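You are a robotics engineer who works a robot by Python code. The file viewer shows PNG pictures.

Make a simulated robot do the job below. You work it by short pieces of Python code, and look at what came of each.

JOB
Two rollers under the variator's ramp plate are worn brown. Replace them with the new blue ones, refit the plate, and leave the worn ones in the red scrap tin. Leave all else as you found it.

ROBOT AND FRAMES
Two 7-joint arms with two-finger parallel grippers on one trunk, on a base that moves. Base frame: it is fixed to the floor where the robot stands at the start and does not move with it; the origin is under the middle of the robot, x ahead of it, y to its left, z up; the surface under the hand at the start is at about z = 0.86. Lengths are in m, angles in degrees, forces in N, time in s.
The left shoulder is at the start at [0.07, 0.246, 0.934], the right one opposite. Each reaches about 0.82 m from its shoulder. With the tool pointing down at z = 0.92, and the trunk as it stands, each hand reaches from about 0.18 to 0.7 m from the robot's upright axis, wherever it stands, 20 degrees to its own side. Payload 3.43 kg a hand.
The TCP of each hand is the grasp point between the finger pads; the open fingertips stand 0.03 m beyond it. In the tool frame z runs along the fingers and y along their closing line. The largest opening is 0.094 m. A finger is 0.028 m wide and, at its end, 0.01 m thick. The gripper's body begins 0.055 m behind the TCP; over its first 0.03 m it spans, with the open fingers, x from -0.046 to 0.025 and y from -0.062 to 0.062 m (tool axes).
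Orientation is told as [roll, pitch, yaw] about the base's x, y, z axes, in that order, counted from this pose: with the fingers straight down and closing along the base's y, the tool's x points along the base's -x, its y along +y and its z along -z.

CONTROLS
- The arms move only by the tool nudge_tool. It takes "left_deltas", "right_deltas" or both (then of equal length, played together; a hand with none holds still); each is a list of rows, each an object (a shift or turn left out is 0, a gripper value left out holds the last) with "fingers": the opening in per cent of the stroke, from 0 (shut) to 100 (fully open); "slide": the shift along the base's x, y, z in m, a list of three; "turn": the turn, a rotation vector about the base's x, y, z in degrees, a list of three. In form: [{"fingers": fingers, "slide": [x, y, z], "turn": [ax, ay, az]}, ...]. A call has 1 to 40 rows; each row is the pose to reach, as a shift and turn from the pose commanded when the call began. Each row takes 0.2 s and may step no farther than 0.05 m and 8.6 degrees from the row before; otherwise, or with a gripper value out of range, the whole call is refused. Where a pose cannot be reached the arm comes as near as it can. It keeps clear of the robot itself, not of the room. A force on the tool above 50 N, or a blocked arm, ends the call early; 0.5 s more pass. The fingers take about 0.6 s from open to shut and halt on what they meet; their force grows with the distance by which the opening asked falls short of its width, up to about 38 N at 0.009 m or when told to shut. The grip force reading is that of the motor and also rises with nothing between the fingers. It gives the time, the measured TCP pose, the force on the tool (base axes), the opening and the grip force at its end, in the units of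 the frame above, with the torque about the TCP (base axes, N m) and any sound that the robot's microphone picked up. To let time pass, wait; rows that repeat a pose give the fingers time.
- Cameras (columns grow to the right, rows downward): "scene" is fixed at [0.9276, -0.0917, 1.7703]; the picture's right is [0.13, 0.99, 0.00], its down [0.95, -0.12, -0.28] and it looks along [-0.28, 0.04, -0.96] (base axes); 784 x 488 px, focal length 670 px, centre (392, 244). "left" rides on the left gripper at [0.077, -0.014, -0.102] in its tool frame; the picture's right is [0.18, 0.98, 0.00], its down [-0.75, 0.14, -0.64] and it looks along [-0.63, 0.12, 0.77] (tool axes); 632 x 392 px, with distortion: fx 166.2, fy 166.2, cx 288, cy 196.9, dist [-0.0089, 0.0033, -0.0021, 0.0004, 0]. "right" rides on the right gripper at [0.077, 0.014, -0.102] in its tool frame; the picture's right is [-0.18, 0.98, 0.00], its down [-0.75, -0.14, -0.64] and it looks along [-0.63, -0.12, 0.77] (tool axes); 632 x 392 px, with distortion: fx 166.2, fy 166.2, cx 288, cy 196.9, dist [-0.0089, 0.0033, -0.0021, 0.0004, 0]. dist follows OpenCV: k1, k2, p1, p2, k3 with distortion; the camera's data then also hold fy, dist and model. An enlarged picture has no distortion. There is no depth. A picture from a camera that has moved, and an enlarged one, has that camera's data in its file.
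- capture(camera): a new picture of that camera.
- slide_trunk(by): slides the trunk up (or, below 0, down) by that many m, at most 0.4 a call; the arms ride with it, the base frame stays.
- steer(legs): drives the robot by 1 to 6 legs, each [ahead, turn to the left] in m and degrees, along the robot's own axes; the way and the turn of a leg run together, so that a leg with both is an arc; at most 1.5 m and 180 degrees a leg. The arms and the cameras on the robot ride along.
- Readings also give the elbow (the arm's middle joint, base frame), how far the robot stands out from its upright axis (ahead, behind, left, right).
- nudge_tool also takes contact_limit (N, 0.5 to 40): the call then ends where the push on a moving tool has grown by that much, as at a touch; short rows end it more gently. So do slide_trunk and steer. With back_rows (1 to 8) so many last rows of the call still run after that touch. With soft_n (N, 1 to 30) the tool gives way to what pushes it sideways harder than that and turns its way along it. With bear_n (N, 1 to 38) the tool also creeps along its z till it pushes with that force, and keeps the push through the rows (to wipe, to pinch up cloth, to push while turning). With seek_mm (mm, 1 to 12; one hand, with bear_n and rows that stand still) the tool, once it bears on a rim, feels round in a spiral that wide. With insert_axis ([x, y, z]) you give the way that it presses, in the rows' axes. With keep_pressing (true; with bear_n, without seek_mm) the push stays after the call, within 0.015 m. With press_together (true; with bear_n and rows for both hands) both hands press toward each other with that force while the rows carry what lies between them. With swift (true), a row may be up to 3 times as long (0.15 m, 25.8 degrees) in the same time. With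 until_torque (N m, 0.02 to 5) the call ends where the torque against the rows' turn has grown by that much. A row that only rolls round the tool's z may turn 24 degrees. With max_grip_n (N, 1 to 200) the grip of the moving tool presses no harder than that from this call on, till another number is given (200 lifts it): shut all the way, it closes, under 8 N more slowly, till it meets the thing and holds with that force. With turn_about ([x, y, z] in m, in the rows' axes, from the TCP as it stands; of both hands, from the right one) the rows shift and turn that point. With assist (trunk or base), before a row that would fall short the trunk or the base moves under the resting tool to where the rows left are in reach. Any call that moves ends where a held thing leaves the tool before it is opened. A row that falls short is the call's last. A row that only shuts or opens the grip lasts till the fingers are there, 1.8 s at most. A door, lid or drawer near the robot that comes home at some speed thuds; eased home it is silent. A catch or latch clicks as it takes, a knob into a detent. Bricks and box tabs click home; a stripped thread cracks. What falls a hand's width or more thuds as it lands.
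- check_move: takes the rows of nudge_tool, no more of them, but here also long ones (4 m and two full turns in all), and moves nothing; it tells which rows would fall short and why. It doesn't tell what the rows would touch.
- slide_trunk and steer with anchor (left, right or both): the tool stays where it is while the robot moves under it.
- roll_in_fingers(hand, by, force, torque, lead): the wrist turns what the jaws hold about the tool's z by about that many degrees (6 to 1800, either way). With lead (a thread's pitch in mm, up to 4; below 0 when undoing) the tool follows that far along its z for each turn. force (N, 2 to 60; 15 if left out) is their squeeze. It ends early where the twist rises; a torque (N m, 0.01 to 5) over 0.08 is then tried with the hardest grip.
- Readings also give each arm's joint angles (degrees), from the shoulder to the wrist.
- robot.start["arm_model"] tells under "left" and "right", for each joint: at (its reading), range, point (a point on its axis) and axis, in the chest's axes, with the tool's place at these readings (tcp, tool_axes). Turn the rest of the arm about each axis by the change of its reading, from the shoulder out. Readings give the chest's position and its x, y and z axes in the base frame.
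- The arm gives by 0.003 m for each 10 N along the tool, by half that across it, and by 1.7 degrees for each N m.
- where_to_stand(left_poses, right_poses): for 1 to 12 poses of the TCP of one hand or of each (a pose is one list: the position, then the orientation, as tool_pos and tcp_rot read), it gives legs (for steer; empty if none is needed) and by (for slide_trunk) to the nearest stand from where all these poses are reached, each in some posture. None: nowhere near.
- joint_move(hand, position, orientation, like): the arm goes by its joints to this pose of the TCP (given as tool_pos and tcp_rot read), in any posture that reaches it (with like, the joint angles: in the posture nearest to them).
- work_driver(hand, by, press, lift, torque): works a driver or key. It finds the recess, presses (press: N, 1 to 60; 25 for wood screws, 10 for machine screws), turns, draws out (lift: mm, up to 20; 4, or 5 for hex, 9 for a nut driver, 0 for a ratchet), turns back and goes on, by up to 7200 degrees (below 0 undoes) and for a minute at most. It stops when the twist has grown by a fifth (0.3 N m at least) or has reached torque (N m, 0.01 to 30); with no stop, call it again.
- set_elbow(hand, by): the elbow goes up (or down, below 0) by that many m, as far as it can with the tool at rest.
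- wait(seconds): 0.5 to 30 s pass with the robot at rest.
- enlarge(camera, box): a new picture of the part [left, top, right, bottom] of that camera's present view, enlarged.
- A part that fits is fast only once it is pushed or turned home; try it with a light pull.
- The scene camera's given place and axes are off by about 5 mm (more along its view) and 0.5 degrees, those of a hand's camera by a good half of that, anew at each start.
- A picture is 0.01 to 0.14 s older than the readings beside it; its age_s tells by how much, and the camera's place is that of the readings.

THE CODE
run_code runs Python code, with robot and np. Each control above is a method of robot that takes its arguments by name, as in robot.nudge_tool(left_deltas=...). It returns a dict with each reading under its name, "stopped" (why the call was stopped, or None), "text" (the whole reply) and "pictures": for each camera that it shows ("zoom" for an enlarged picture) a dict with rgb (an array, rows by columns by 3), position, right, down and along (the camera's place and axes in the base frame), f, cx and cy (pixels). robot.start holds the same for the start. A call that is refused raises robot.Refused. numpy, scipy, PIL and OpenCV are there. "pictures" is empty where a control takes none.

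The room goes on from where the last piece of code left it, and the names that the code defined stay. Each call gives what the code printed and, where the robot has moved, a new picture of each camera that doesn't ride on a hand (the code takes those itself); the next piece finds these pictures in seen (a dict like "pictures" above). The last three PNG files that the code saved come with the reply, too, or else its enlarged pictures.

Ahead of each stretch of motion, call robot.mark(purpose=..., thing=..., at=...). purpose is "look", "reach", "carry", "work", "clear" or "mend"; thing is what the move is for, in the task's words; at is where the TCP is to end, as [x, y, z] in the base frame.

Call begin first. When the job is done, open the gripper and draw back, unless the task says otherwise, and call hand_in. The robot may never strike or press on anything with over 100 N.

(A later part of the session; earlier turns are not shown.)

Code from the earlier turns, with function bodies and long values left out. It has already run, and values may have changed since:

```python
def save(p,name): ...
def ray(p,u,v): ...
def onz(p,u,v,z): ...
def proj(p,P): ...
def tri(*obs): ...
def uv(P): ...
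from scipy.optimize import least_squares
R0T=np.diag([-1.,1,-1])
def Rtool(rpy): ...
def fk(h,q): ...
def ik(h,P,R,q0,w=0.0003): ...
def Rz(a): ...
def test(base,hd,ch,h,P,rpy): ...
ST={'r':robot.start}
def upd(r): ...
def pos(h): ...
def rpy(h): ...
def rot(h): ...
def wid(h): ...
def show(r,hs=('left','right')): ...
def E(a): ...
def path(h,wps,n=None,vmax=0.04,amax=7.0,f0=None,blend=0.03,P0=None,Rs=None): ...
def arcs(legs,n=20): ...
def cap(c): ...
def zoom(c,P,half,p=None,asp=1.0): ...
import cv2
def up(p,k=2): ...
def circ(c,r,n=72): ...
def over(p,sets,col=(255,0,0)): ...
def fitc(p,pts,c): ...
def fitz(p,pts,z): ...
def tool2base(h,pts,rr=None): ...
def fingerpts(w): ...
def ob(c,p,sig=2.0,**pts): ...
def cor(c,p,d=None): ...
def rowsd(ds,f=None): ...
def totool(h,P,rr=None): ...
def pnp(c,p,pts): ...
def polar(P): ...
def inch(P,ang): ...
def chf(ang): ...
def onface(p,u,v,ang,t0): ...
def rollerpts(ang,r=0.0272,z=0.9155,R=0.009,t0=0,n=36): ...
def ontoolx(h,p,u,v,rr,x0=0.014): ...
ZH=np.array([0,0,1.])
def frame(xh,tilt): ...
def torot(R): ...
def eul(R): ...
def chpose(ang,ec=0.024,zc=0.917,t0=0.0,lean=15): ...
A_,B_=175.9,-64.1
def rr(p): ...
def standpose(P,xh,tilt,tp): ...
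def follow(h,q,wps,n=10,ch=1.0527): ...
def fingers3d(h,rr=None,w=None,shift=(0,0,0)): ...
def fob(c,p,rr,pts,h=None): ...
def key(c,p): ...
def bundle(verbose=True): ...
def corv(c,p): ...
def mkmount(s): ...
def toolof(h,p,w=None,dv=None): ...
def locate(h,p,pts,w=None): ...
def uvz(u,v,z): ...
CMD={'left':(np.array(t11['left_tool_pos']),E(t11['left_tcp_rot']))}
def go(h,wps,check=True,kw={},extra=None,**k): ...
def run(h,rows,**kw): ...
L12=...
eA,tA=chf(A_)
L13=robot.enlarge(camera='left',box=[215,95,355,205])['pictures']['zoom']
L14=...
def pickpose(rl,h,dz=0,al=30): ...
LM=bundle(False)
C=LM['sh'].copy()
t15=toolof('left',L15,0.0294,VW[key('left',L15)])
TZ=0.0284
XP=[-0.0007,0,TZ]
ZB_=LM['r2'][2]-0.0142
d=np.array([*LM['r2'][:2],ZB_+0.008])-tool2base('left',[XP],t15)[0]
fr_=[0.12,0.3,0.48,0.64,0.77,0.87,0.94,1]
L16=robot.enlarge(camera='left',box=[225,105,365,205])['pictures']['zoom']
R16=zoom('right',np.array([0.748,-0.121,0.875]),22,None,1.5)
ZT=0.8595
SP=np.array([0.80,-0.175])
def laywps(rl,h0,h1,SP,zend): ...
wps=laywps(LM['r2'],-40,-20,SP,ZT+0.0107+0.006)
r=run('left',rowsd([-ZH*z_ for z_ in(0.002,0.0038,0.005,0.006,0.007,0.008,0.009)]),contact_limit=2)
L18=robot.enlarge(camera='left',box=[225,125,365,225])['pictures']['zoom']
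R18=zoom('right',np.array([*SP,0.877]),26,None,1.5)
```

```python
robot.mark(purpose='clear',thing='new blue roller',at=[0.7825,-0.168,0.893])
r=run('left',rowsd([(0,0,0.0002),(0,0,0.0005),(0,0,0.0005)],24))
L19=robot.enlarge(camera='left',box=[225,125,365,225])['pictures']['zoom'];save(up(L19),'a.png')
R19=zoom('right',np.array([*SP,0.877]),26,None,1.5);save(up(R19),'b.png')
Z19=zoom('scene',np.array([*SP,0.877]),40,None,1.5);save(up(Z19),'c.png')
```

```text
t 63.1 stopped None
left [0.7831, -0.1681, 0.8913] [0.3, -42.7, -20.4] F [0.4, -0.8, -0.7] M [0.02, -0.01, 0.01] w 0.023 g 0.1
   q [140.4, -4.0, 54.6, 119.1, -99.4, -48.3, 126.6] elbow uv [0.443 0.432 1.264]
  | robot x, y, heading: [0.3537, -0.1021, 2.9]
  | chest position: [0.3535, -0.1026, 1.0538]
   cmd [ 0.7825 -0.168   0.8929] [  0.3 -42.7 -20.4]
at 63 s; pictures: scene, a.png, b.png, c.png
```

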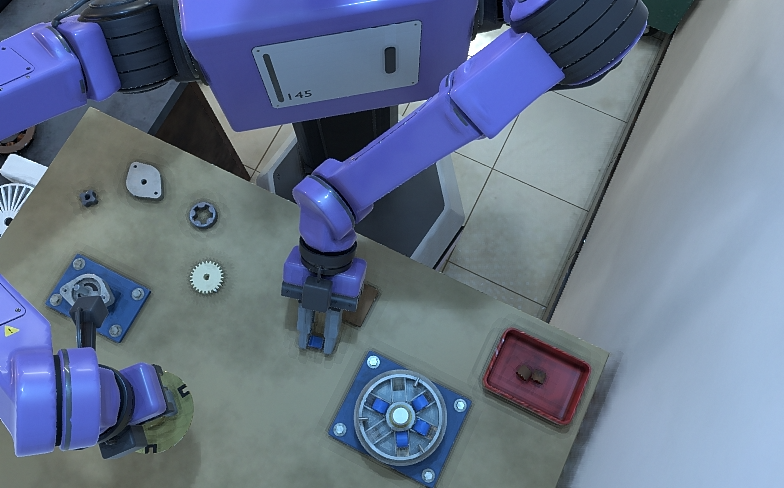

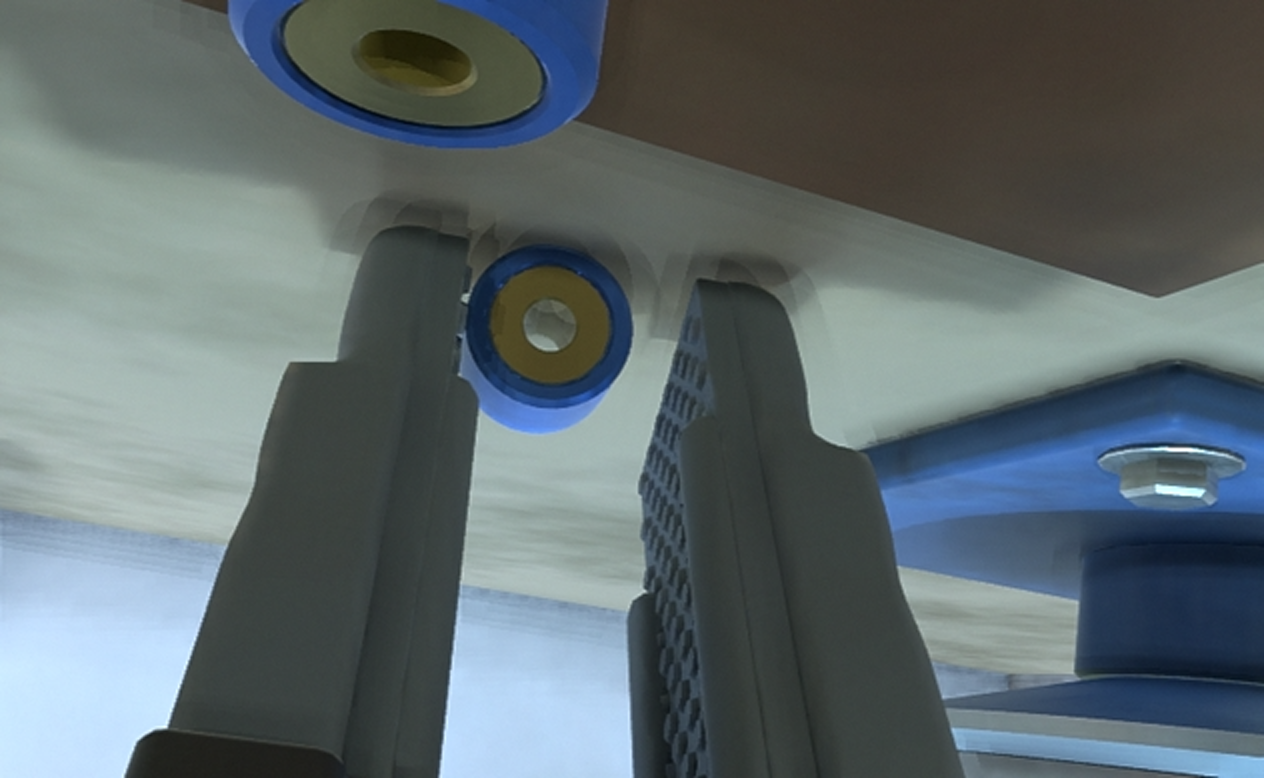

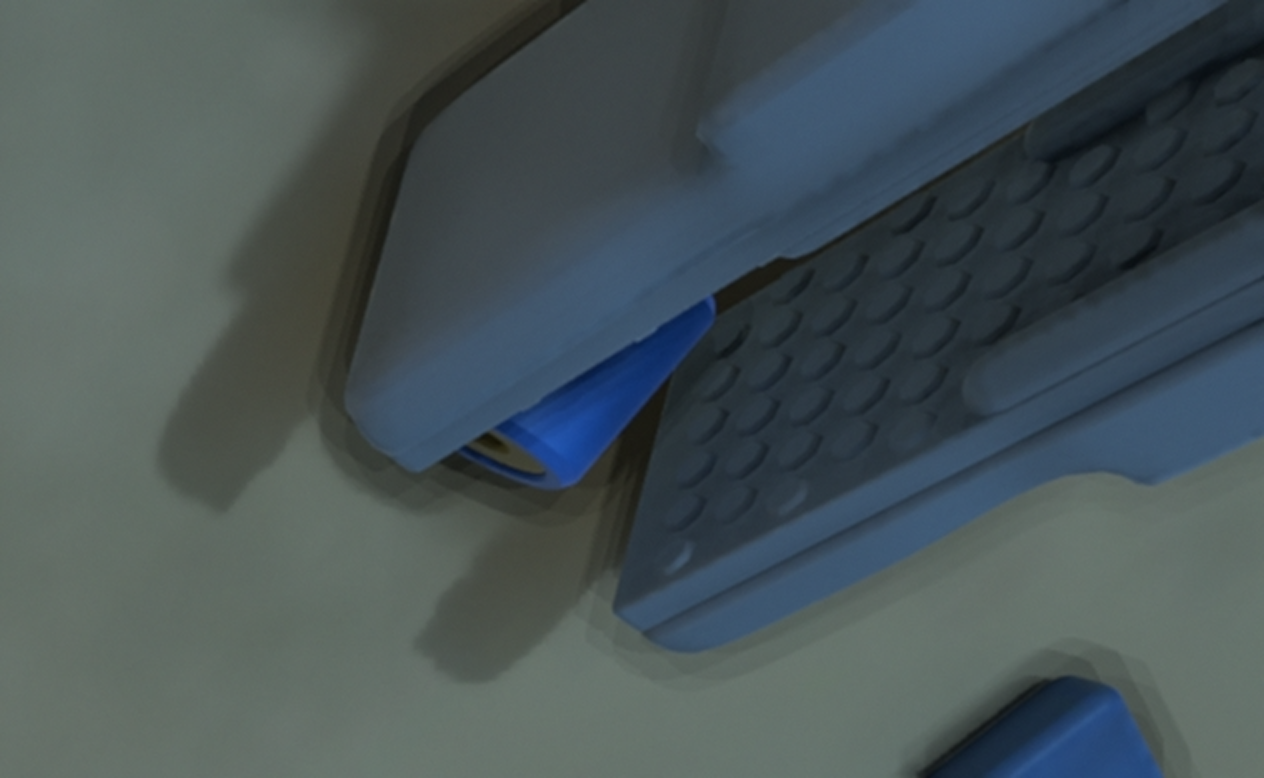

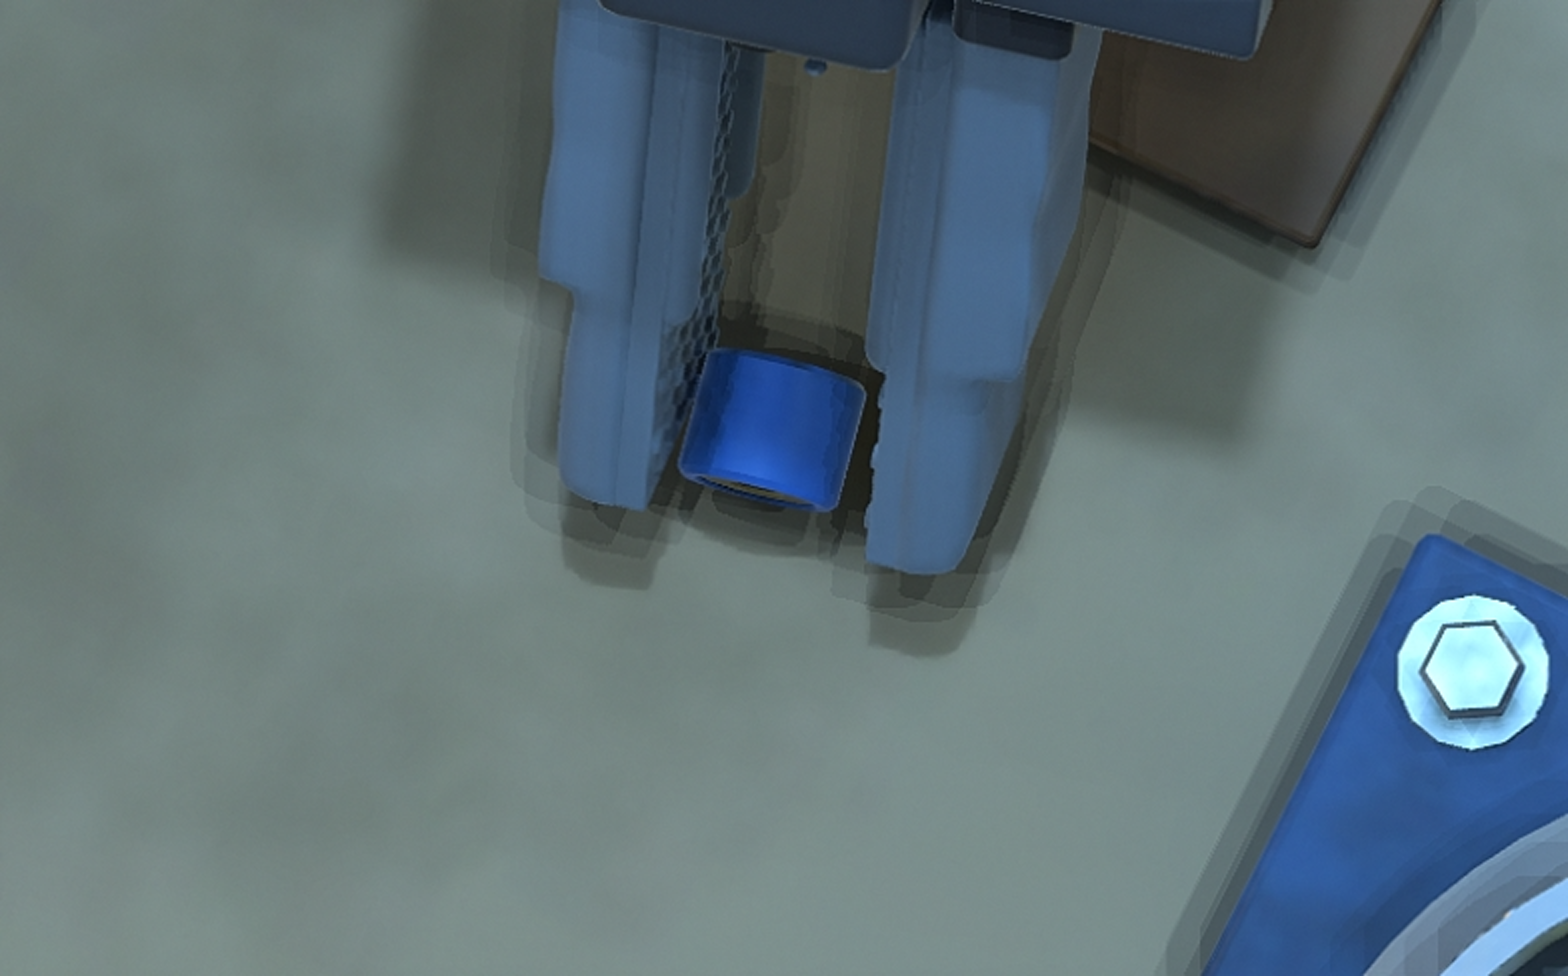

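```python
ZT=0.8605
def lying(p,pts,z):
    """pts: two corners of the near end, then two of the far end"""
    Q=np.array([onz(p,u,v,z) for u,v in pts]);c=Q.mean(0);s=(Q[1]-Q[0])+(Q[2]-Q[3]);a=(Q[2]+Q[3])-(Q[0]+Q[1])
    return c,np.degrees(np.arctan2(s[1],s[0])),np.degrees(np.arctan2(a[1],a[0])),np.linalg.norm(s)/2,np.linalg.norm(a)/2
c,hs,ha,dd,ll=lying(cor('scene',up(Z19)),[(712,346),(868,383),(836,514),(678,475)],ZT+0.009);print(c,hs,ha,dd,ll)
KC=np.array([-0.014,0,TZ])
def facepose(c,xh,dz=0.0):
    e,_=chf(xh);R=frame(xh,15);return np.array(c)-e*0.004+ZH*(0.002+dz)-R@KC,eul(R)
xh=-21.5+270
Pg,ag=facepose(c,xh);Ph,ah=facepose(c,xh,0.026)
P0,Rs=CMD['left'];yv=(Rs.as_matrix()@R0T)[:,1]
wps=[(P0-yv*0.0007+ZH*0.006,Rs,None),(P0-yv*0.0007+ZH*0.028,Rs,None),(*standpose([*c[:2],0.912],185,-20,XP),None),(*standpose([*c[:2],0.912],220,3,XP),None),(Ph,ah,None)]
follow('left',ST['r']['left_joint angles'],[(w[0],E(w[1]).as_euler('xyz',degrees=True)) for w in wps])
robot.mark(purpose='reach',thing='new blue roller',at=[float(x) for x in Pg])
r=go('left',wps,blend=0.012,amax=7.5,vmax=0.02)
if r:
    L20=robot.enlarge(camera='left',box=[225,105,365,205])['pictures']['zoom'];save(up(L20),'a.png')
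    R20=zoom('right',np.array([*SP,0.877]),26,None,1.5);save(up(R20),'b.png')
    L20w=robot.enlarge(camera='left',box=[100,60,480,300])['pictures']['zoom'];save(up(L20w),'c.png')
```

```text
[ 0.7985 -0.1765  0.8695] 68.98835253916029 -20.11768729519571 0.017811924680581355 0.014548531195714028
[ 0.782 -0.169  0.899] [  0. -43. -20.] q [141.  -3.  55. 119. -98. -48. 125.] 0.0 0.0 el [0.44 0.43 1.27] maxv 0.431
[ 0.782 -0.169  0.921] [  0. -43. -20.] q [144.  -1.  57. 119. -93. -48. 120.] 0.0 0.0 el [0.43 0.43 1.28] maxv 0.434
[ 0.788 -0.177  0.938] [  0. -20.   5.] q [137.  -5.  62.  97. -43. -71. 109.] 0.0 0.0 el [0.46 0.43 1.25] maxv 0.434
[ 0.799 -0.176  0.94 ] [ 0.  3. 40.] q [130.  -5.  59.  81. -15. -82. 125.] 0.0 0.0 el [0.48 0.44 1.22] maxv 0.445
[ 0.798 -0.179  0.929] [ 0. 15. 69.] q [130.  -1.  55.  87. -11. -67. 141.] 0.0 0.0 el [0.46 0.47 1.23] maxv 0.465
t 68.1 stopped None
left [0.7961, -0.1796, 0.928] [0.2, 14.5, 68.8] F [-0.2, -0.2, -0.5] M [0.03, 0.0, -0.01] w 0.023 g 0.1
   q [131.1, -1.7, 54.1, 86.5, -9.3, -66.9, 140.5] elbow uv [0.465 0.46  1.231]
  | robot x, y, heading: [0.3537, -0.1021, 2.9]
  | chest position: [0.3548, -0.102, 1.0536]
   cmd [ 0.7977 -0.1785  0.9286] [ 0.  15.  68.5]
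at 68 s; pictures: scene, a.png, b.png, c.png
```

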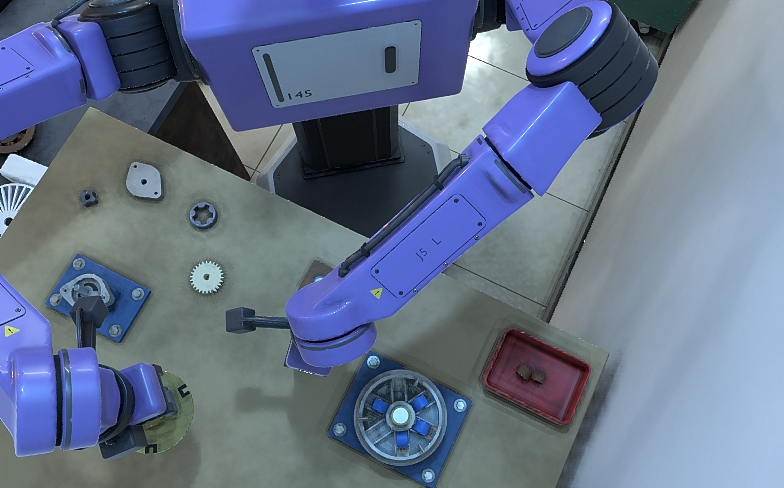

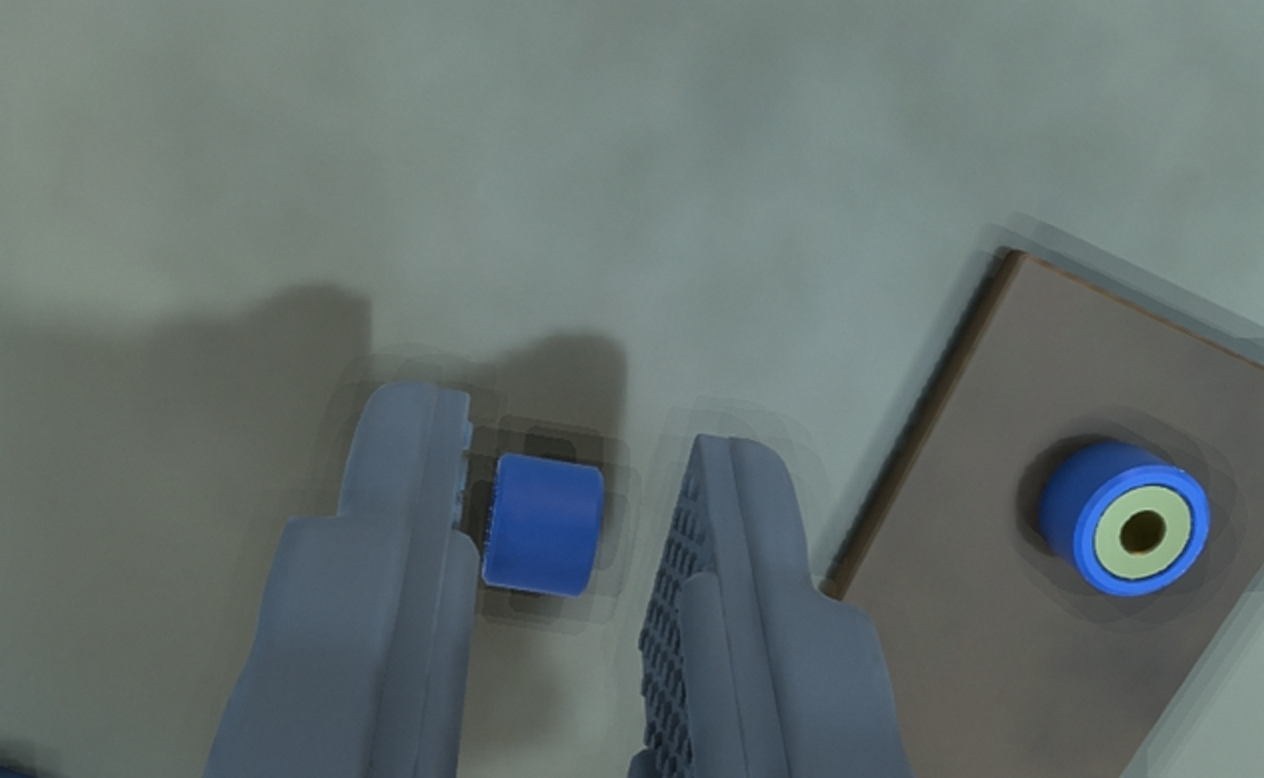

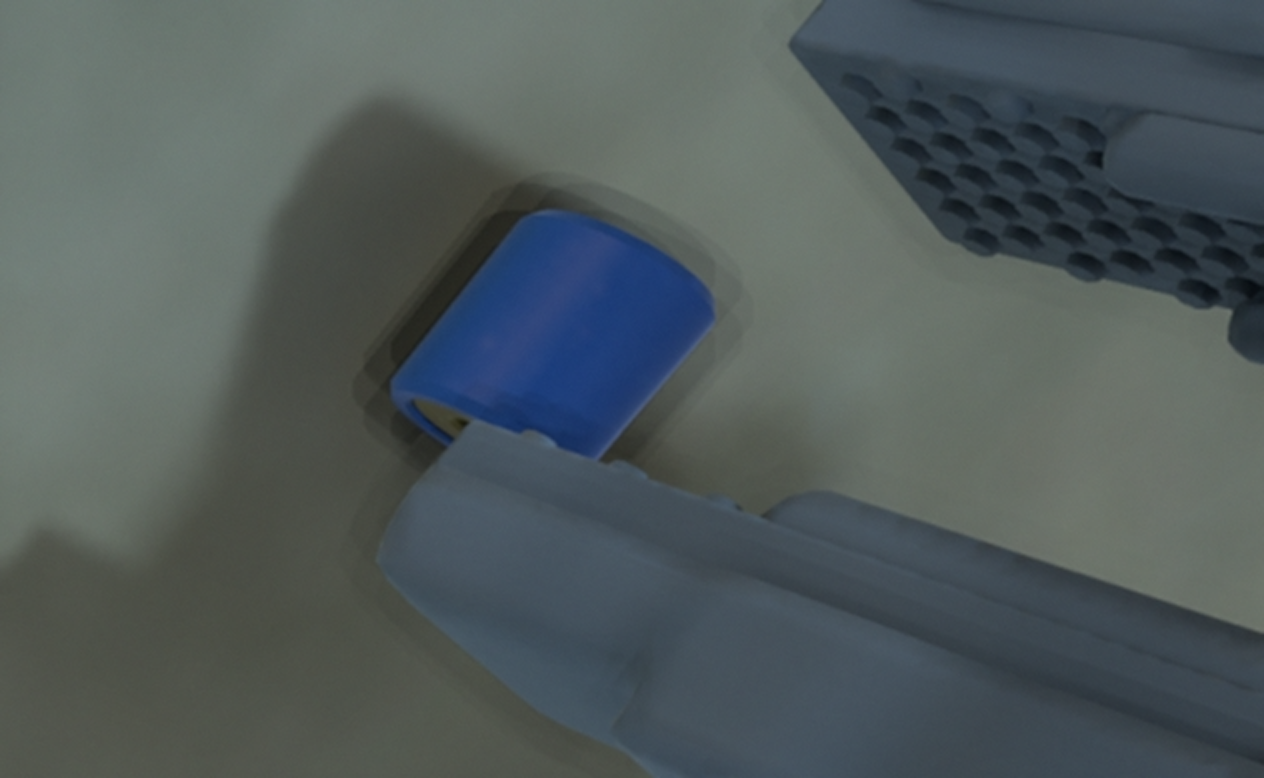

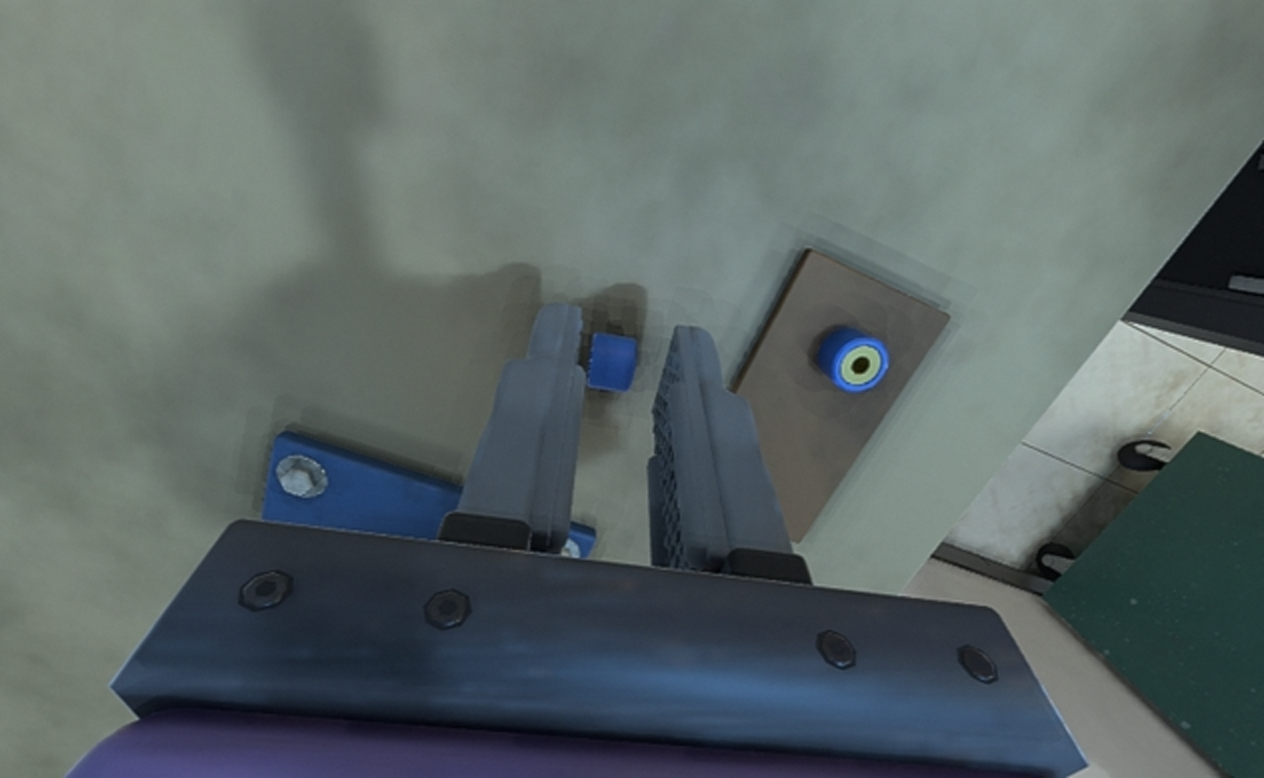

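```python
def bluefit(p,c0,h0,seedbox=None,z=None):
    """fit a lying roller's silhouette"""
    im=p['rgb'].astype(int);m=((im[...,2]-im[...,0]>55)&(im[...,2]-im[...,1]>38)).astype(np.uint8)
    n,lab,st,cen=cv2.connectedComponentsWithStats(m);u=proj(p,c0)
    k=1+np.argmin([np.linalg.norm(cen[i]-u)+(1e4 if st[i,4]<400 else 0) for i in range(1,n)])
    ys,xs=np.nonzero(lab==k);pts=np.c_[xs,ys].astype(float)
    an=np.radians(np.arange(0,360,10));D=np.c_[np.cos(an),np.sin(an)];sup=(pts@D.T).max(0)+0.5
    a=np.linspace(0,2*np.pi,48,endpoint=False)
    def model(x):
        e,t=chf(x[2]);o=[]
        for R_,L_ in((0.009,0.0062),(0.0082,0.007)):
            for s in(-1,1): o+=[np.array([x[0],x[1],c0[2]])+e*s*L_+t*R_*np.cos(b)+ZH*R_*np.sin(b) for b in a]
        return (np.array([proj(p,P) for P in o])@D.T).max(0)
    s=least_squares(lambda x:model(x)-sup,[c0[0],c0[1],h0],x_scale=[.001,.001,3],loss='soft_l1')
    return np.array([s.x[0],s.x[1],c0[2]]),s.x[2],np.round([s.fun.mean(),np.abs(s.fun).max()],1)
t20=locate('left',up(L20w),dict(r1=(860,365),b3=(297,481)),0.023)
s20=corv('left',up(L20))
print(bluefit(s20,c,-21))
L20b=robot.enlarge(camera='left',box=[225,105,365,205])['pictures']['zoom']
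c20,h20,e_=bluefit(corv('left',up(L20b)),c,-21);print(c20,h20,e_,key('left',L20b)==key('left',L20))
print(bluefit(cor('scene',up(Z19)),c,-21))
print(t20)
```

```text
locate [-0.0002  0.0004  0.0001] res 0.51
(array([ 0.7985, -0.1764,  0.8695]), np.float64(-21.03730986180059), array([1.7, 2.8]))
[ 0.7985 -0.1764  0.8695] -20.811258535828006 [1.5 2.4] True
(array([ 0.7985, -0.1766,  0.8695]), np.float64(-21.075113953347575), array([ 4.3, 12.2]))
{'left_tool_pos': array([ 0.7979, -0.1789,  0.9272]), 'left_tcp_rot': array([ 0.2064, 14.4952, 68.7786]), 'left_width': 0.023}
at 68 s; pictures: 164_zoom.png
```

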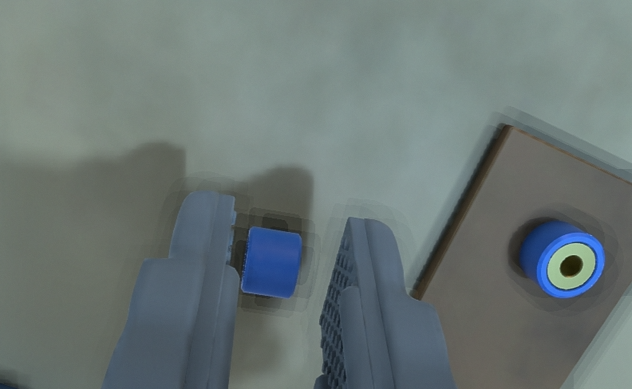

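```python
CMD['left']=(np.array(t20['left_tool_pos']),E(t20['left_tcp_rot']))
e_,_=chf(h20+270)
d=(c20-e_*0.004+ZH*0.002)-tool2base('left',[KC],t20)[0];print(d)
r=run('left',rowsd([np.r_[d[:2]*min(1,2.5*t),d[2]*t] for t in(0.15,0.4,0.65,0.85,1)]),contact_limit=4)
if not r['stopped']:
    robot.mark(purpose='work',thing='new blue roller',at=[float(x) for x in CMD['left'][0]])
    r=run('left',rowsd([(0,0,0)]*2,0),max_grip_n=15)
L21=robot.enlarge(camera='left',box=[225,105,365,205])['pictures']['zoom'];save(up(L21),'a.png')
L21w=robot.enlarge(camera='left',box=[100,60,480,300])['pictures']['zoom']
R21=zoom('right',np.array([*SP,0.877]),26,None,1.5);save(up(R21),'b.png')
def chpose2(ang,ec=0.0245,zc=0.9175,t0=0.0009,lean=15):
    e,t=chf(ang);R=frame(ang,lean);K=np.array([C[0],C[1],zc])+e*ec+t*t0
    return K-R@KC,eul(R)
GRIP1=CMD['left']
if 0.012<r['left_width']<0.0145:
    Pg,ag=chpose2(A_);Ph,ah=chpose2(A_,zc=0.948)
    robot.mark(purpose='carry',thing='new blue roller',at=[float(x) for x in Pg])
    P0=CMD['left'][0]
    r=go('left',[(P0+[0,0,0.045],(0,15,62),None),(P0+[0.025,0.035,0.095],(0,15,35),None),(Ph+[-0.008,-0.005,0.025],(0,15,0),None),(Ph,ah,None)],blend=0.02,vmax=0.035)
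    L22=robot.enlarge(camera='left',box=[215,95,355,205])['pictures']['zoom'];save(up(L22),'c.png')
    R22=zoom('right',np.array([0.895,-0.078,0.93]),26,None,1.5);save(up(R22),'d.png')
```

```text
[-0.0002  0.0002 -0.0247]
t 69.8 stopped None
left [0.7961, -0.1791, 0.903] [0.2, 14.5, 68.8] F [-0.3, 0.4, 0.0] M [0.02, 0.02, 0.01] w 0.023 g 0.0
   q [129.4, -2.8, 52.4, 87.3, -11.0, -63.1, 139.0] elbow uv [0.471 0.46  1.223]
  | robot x, y, heading: [0.3537, -0.1021, 2.9]
  | chest position: [0.3549, -0.1021, 1.0536]
   cmd [ 0.7976 -0.1787  0.9025] [ 0.2 14.5 68.8]
t 71.4 stopped None
left [0.7965, -0.179, 0.9027] [0.3, 14.5, 68.8] F [-0.1, -0.2, 0.2] M [0.01, -0.01, -0.01] w 0.0135 g 11.8
   q [129.4, -2.9, 52.3, 87.1, -10.8, -63.3, 138.9] elbow uv [0.469 0.458 1.224]
  | left_mean force: [-0.03, 0.23, -0.03]
  | right_mean force: [-0.2, -0.02, -1.37]
  | robot x, y, heading: [0.3537, -0.1021, 2.9]
  | chest position: [0.3548, -0.1021, 1.0536]
   cmd [ 0.7976 -0.1787  0.9025] [ 0.2 14.5 68.8]
t 75.1 stopped None
left [0.8763, -0.0767, 0.9798] [-0.1, 15.3, -4.2] F [-0.2, 0.0, -0.6] M [0.03, 0.0, 0.01] w 0.0131 g 15.7
   q [115.2, 2.1, 67.1, 57.8, -5.4, -121.1, 84.3] elbow uv [0.484 0.496 1.169]
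  | robot x, y, heading: [0.3537, -0.1021, 2.9]
  | chest position: [0.3548, -0.1019, 1.054]
   cmd [ 0.8786 -0.0769  0.9791] [-0.  15.  -4.1]
at 75 s; pictures: scene, b.png, c.png, d.png
```

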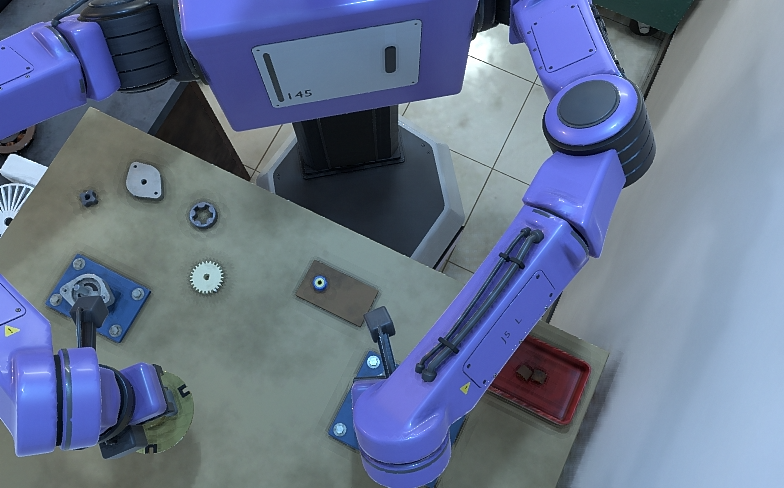

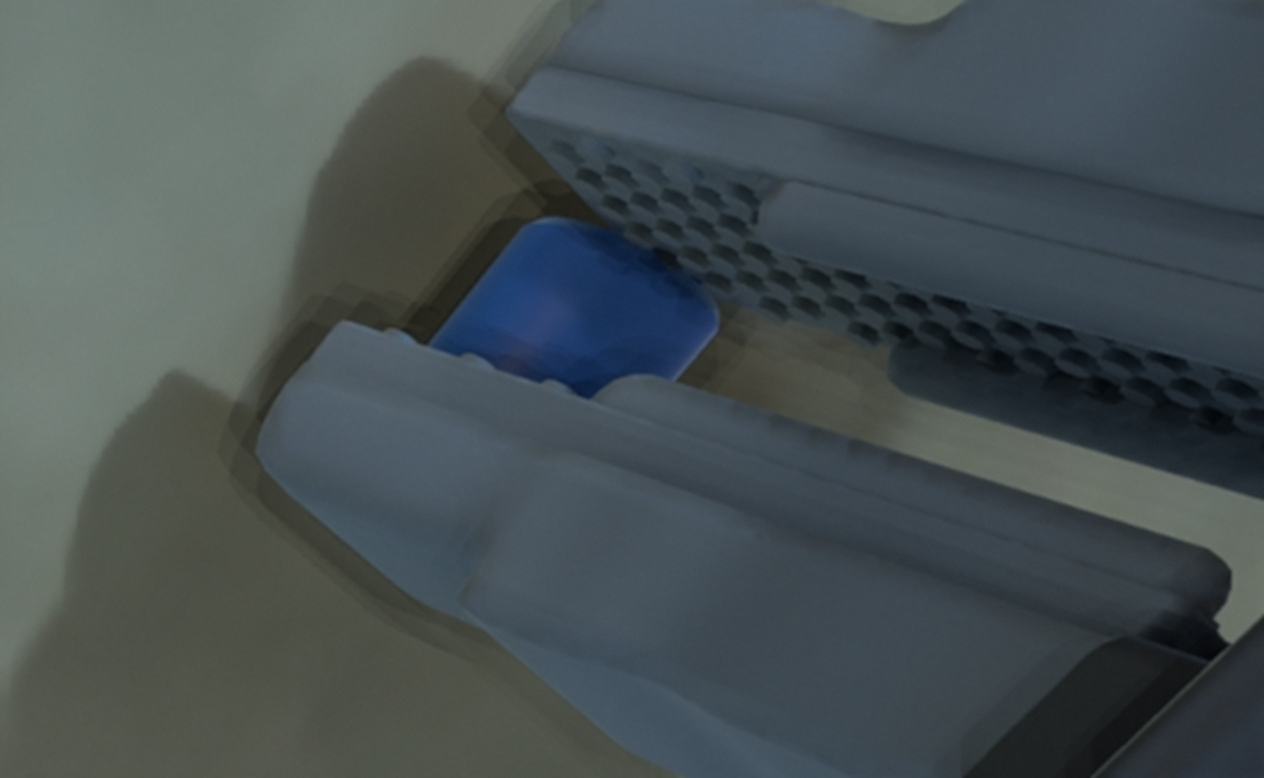

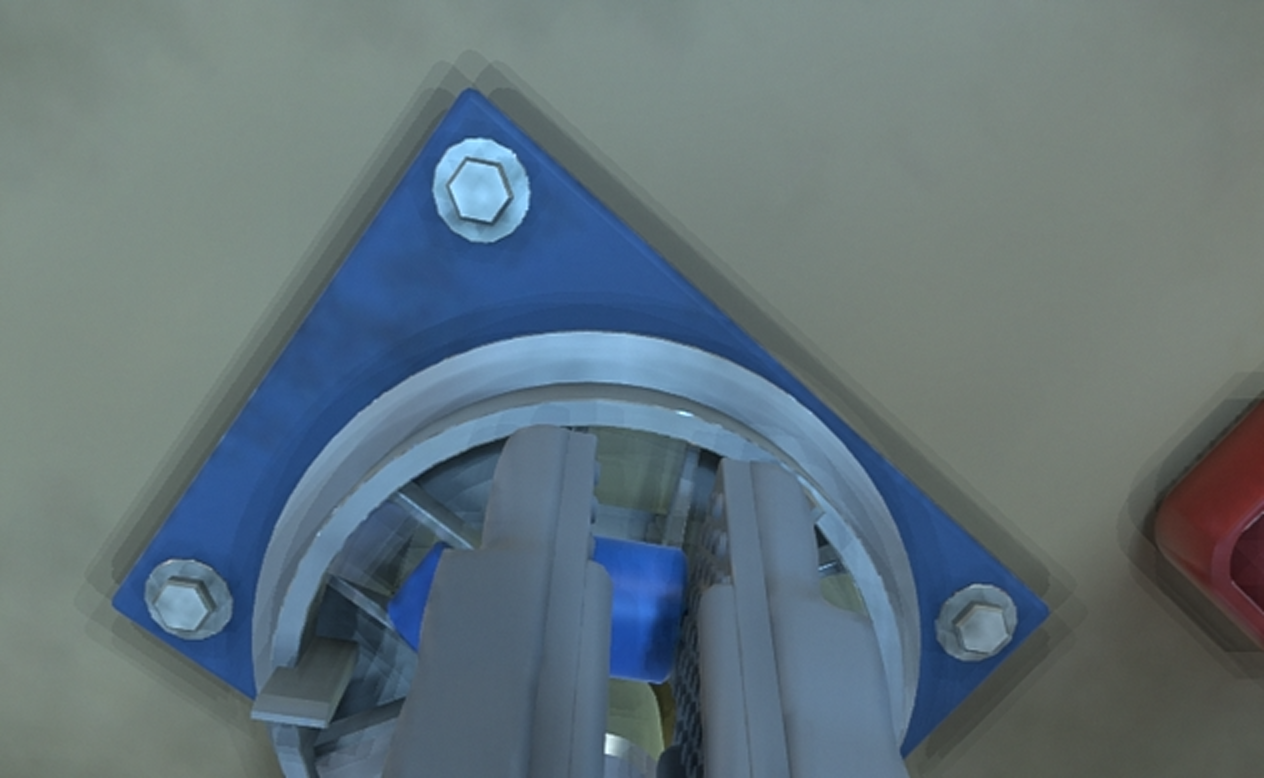

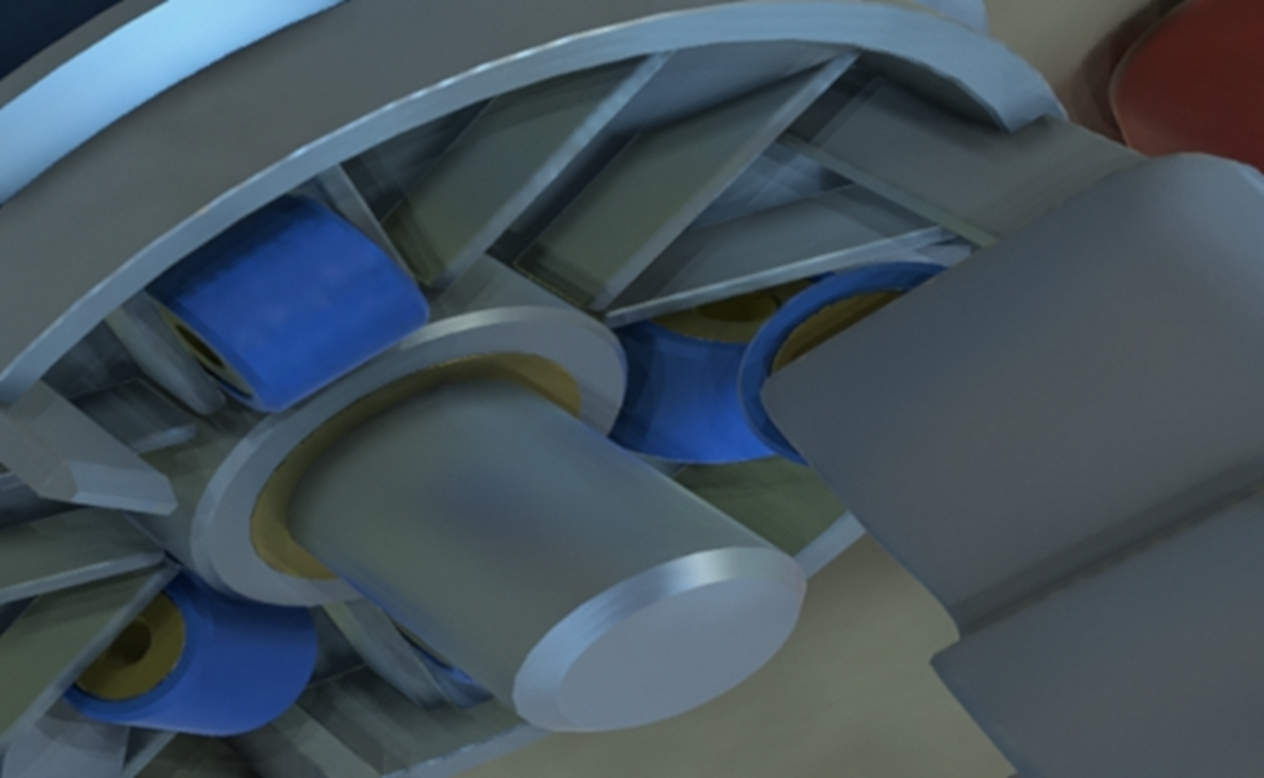

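```python
t22=locate('left',up(L22),dict(b1=(479,191),b3=(182,605),b2=(982,629)),0.0131)
t14=locate('left',up(L14),dict(b1=(483,185),b3=(181,605),b2=(992,630)),0.0131)
t13=locate('left',up(L13),dict(b1=(468,191),b3=(132,661),b2=(1034,684)),0.0159)
t12=locate('left',up(L12),dict(b1=(485,183),b3=(179,607),b2=(995,632)),0.0159)
for n,t_ in(('hover',t12),('down',t13),('lifted',t14),('now',t22)): print(n,inch(tool2base('left',[KC],t_)[0],A_),t_['left_tcp_rot'])
def rollerin(p,t_,vpts):
    # roller centre along tool x from its two silhouette lines (tool z assumed from the grip)
    o=[]
    for u,v in vpts:
        O,D=ray(p,u,v);R=Rtool(t_['left_tcp_rot']);O=R.T@(O-t_['left_tool_pos']);D=R.T@D;D2=D[[0,2]]/np.linalg.norm(D[[0,2]]);o.append((O[[0,2]],D2))
    A=np.array([[d[1],-d[0]] for _,d in o]);b=np.array([A[i]@o[i][0] for i in range(2)])
    best=[np.linalg.solve(A,b+np.array([s,-s])*0.009) for s in(1,-1)]
    return max(best,key=lambda x:x[1])
x=rollerin(corv('left',up(L22)),t22,[(640,542),(635,680)]);print('roller in tool',x,inch(tool2base('left',[(x[0],0,x[1])],t22)[0],A_))
t21=toolof('left',L21,0.0135);t21=locate('left',up(L21w),dict(r1=(860,365)),0.0135) if False else t21
print(totool('left',c20,t21))
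save(up(L21),'a.png')
```

```text
locate [0.0012 0.0002 0.0006] res 1.53
locate [0.0001 0.0005 0.0004] res 0.59
locate [-0.0011  0.0004  0.0007] res 1.43
locate [0.0001 0.0002 0.0001] res 0.6
hover [0.0236 0.0017 0.9434] [ 0.19   15.0454 -4.0371]
down [0.0245 0.0012 0.9191] [ 0.2282 15.0334 -4.0342]
lifted [0.024  0.0012 0.9452] [-0.017  15.0012 -4.1093]
now [0.0248 0.0006 0.9485] [ 0.0521 15.2703 -4.1651]
roller in tool [-0.011   0.0309] [0.0283 0.0006 0.9469]
[-0.0109 -0.0011  0.031 ]
at 75 s; pictures: a.png
```

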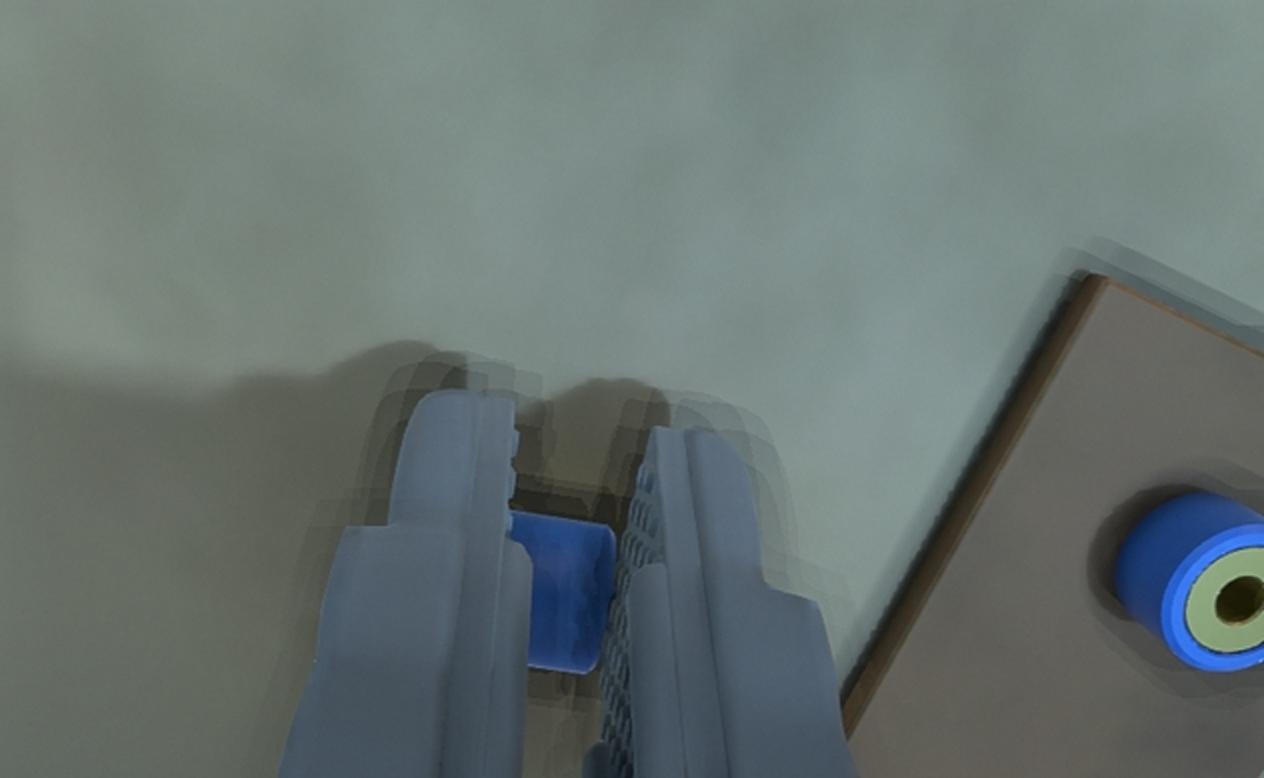

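```python
CMD['left']=(np.array(t22['left_tool_pos']),E(t22['left_tcp_rot']))
zs=[0.004,0.009,0.013,0.016,0.0185,0.021,0.023,0.025,0.027,0.029,0.0303,0.0313]
ds=[(tA*0.0002+eA*0.0002)*min(1,(i+1)/2)-ZH*z_ for i,z_ in enumerate(zs)]
r=run('left',rowsd(ds),contact_limit=3)
L23=robot.enlarge(camera='left',box=[215,95,355,205])['pictures']['zoom'];save(up(L23),'a.png')
R23=zoom('right',np.array([0.895,-0.078,0.925]),24,None,1.5);save(up(R23),'b.png')
```

```text
t 77.8 stopped None
left [0.8775, -0.0755, 0.9491] [0.1, 15.2, -4.1] F [1.3, -0.4, 1.7] M [-0.07, -0.01, 0.0] w 0.0131 g 14.6
   q [113.0, 2.9, 65.8, 60.4, -9.7, -115.6, 81.8] elbow uv [0.487 0.502 1.158]
  | robot x, y, heading: [0.3537, -0.1021, 2.9]
  | chest position: [0.3548, -0.1021, 1.054]
   cmd [ 0.8783 -0.0768  0.9483] [ 0.1 15.3 -4.2]
at 78 s; pictures: scene, a.png, b.png
```

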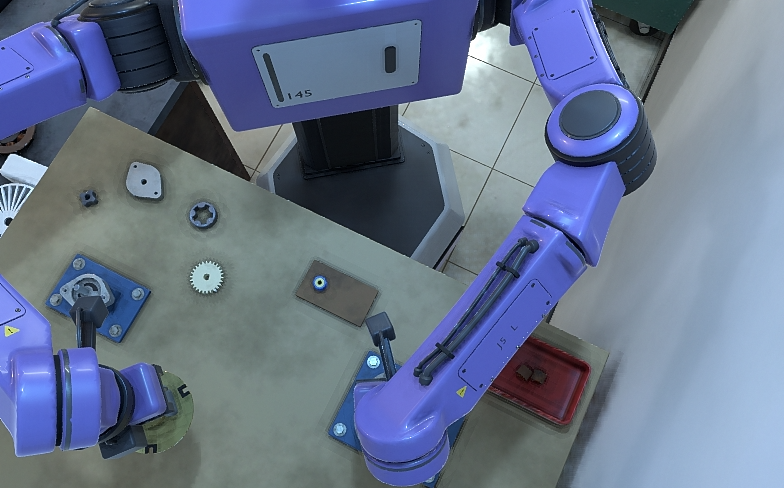

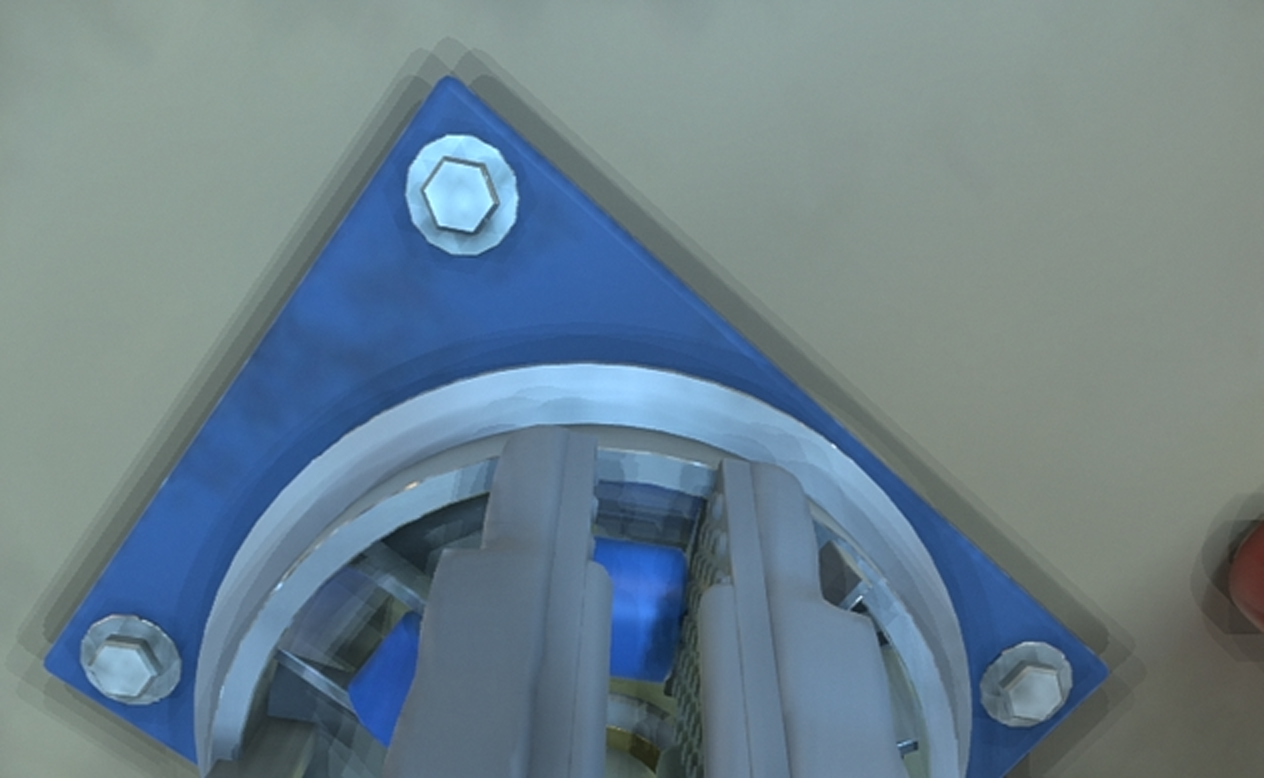

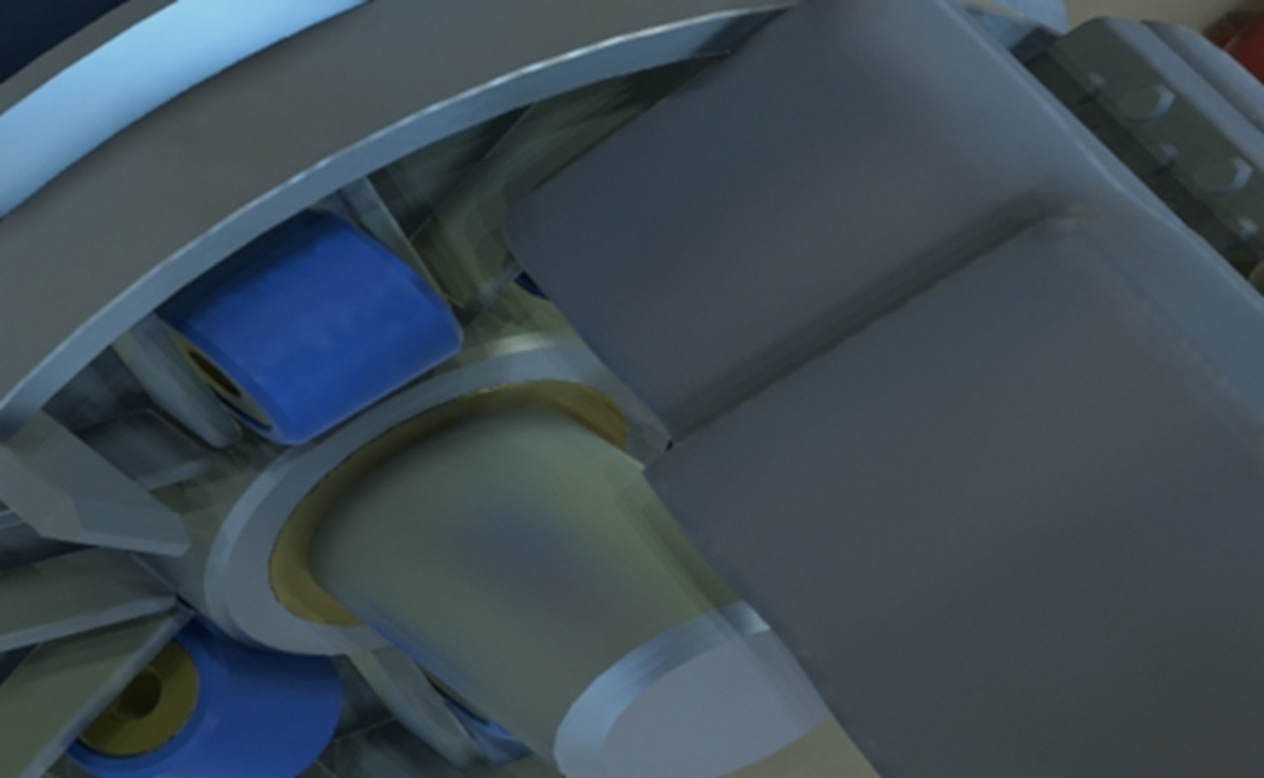

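```python
t23=locate('left',up(L23),dict(b1=(460,196),b3=(122,669),b2=(1034,693)),0.0131);print(inch(tool2base('left',[KC],t23)[0],A_))
robot.mark(purpose='clear',thing='new blue roller',at=[float(x) for x in CMD['left'][0]+ZH*0.03])
d=tA*0.0006
r=run('left',rowsd([d+ZH*0.0002,d+ZH*0.0004],18))
r=run('left',rowsd([ZH*z_ for z_ in(0.002,0.006,0.011,0.016,0.021,0.026)]),contact_limit=6)
L24=robot.enlarge(camera='left',box=[215,95,355,205])['pictures']['zoom'];save(up(L24),'a.png')
R24=zoom('right',np.array([0.895,-0.078,0.925]),24,None,1.5);save(up(R24),'b.png')
```

```text
locate [-0.001  -0.0009  0.0012] res 1.52
[0.0251 0.0003 0.917 ]
t 78.5 stopped None
left [0.8768, -0.0769, 0.9485] [-0.2, 15.3, -4.1] F [0.8, -1.0, 1.2] M [-0.06, -0.04, 0.01] w 0.0173 g 0.8
   q [113.0, 2.7, 65.8, 60.2, -9.6, -115.5, 81.7] elbow uv [0.488 0.502 1.158]
  | robot x, y, heading: [0.3537, -0.1021, 2.9]
  | chest position: [0.3548, -0.102, 1.054]
   cmd [ 0.8783 -0.0774  0.9487] [ 0.1 15.3 -4.2]
t 80.3 stopped None
left [0.8783, -0.0777, 0.9744] [0.0, 15.3, -4.0] F [-0.2, 0.7, 0.9] M [-0.02, 0.01, 0.01] w 0.0174 g 0.0
   q [114.8, 2.4, 67.1, 58.5, -6.3, -120.2, 84.1] elbow uv [0.484 0.498 1.165]
  | robot x, y, heading: [0.3537, -0.1021, 2.9]
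  | chest position: [0.3548, -0.102, 1.0536]
   cmd [ 0.8783 -0.0774  0.9747] [ 0.1 15.3 -4.2]
at 80 s; pictures: scene, a.png, b.png
```

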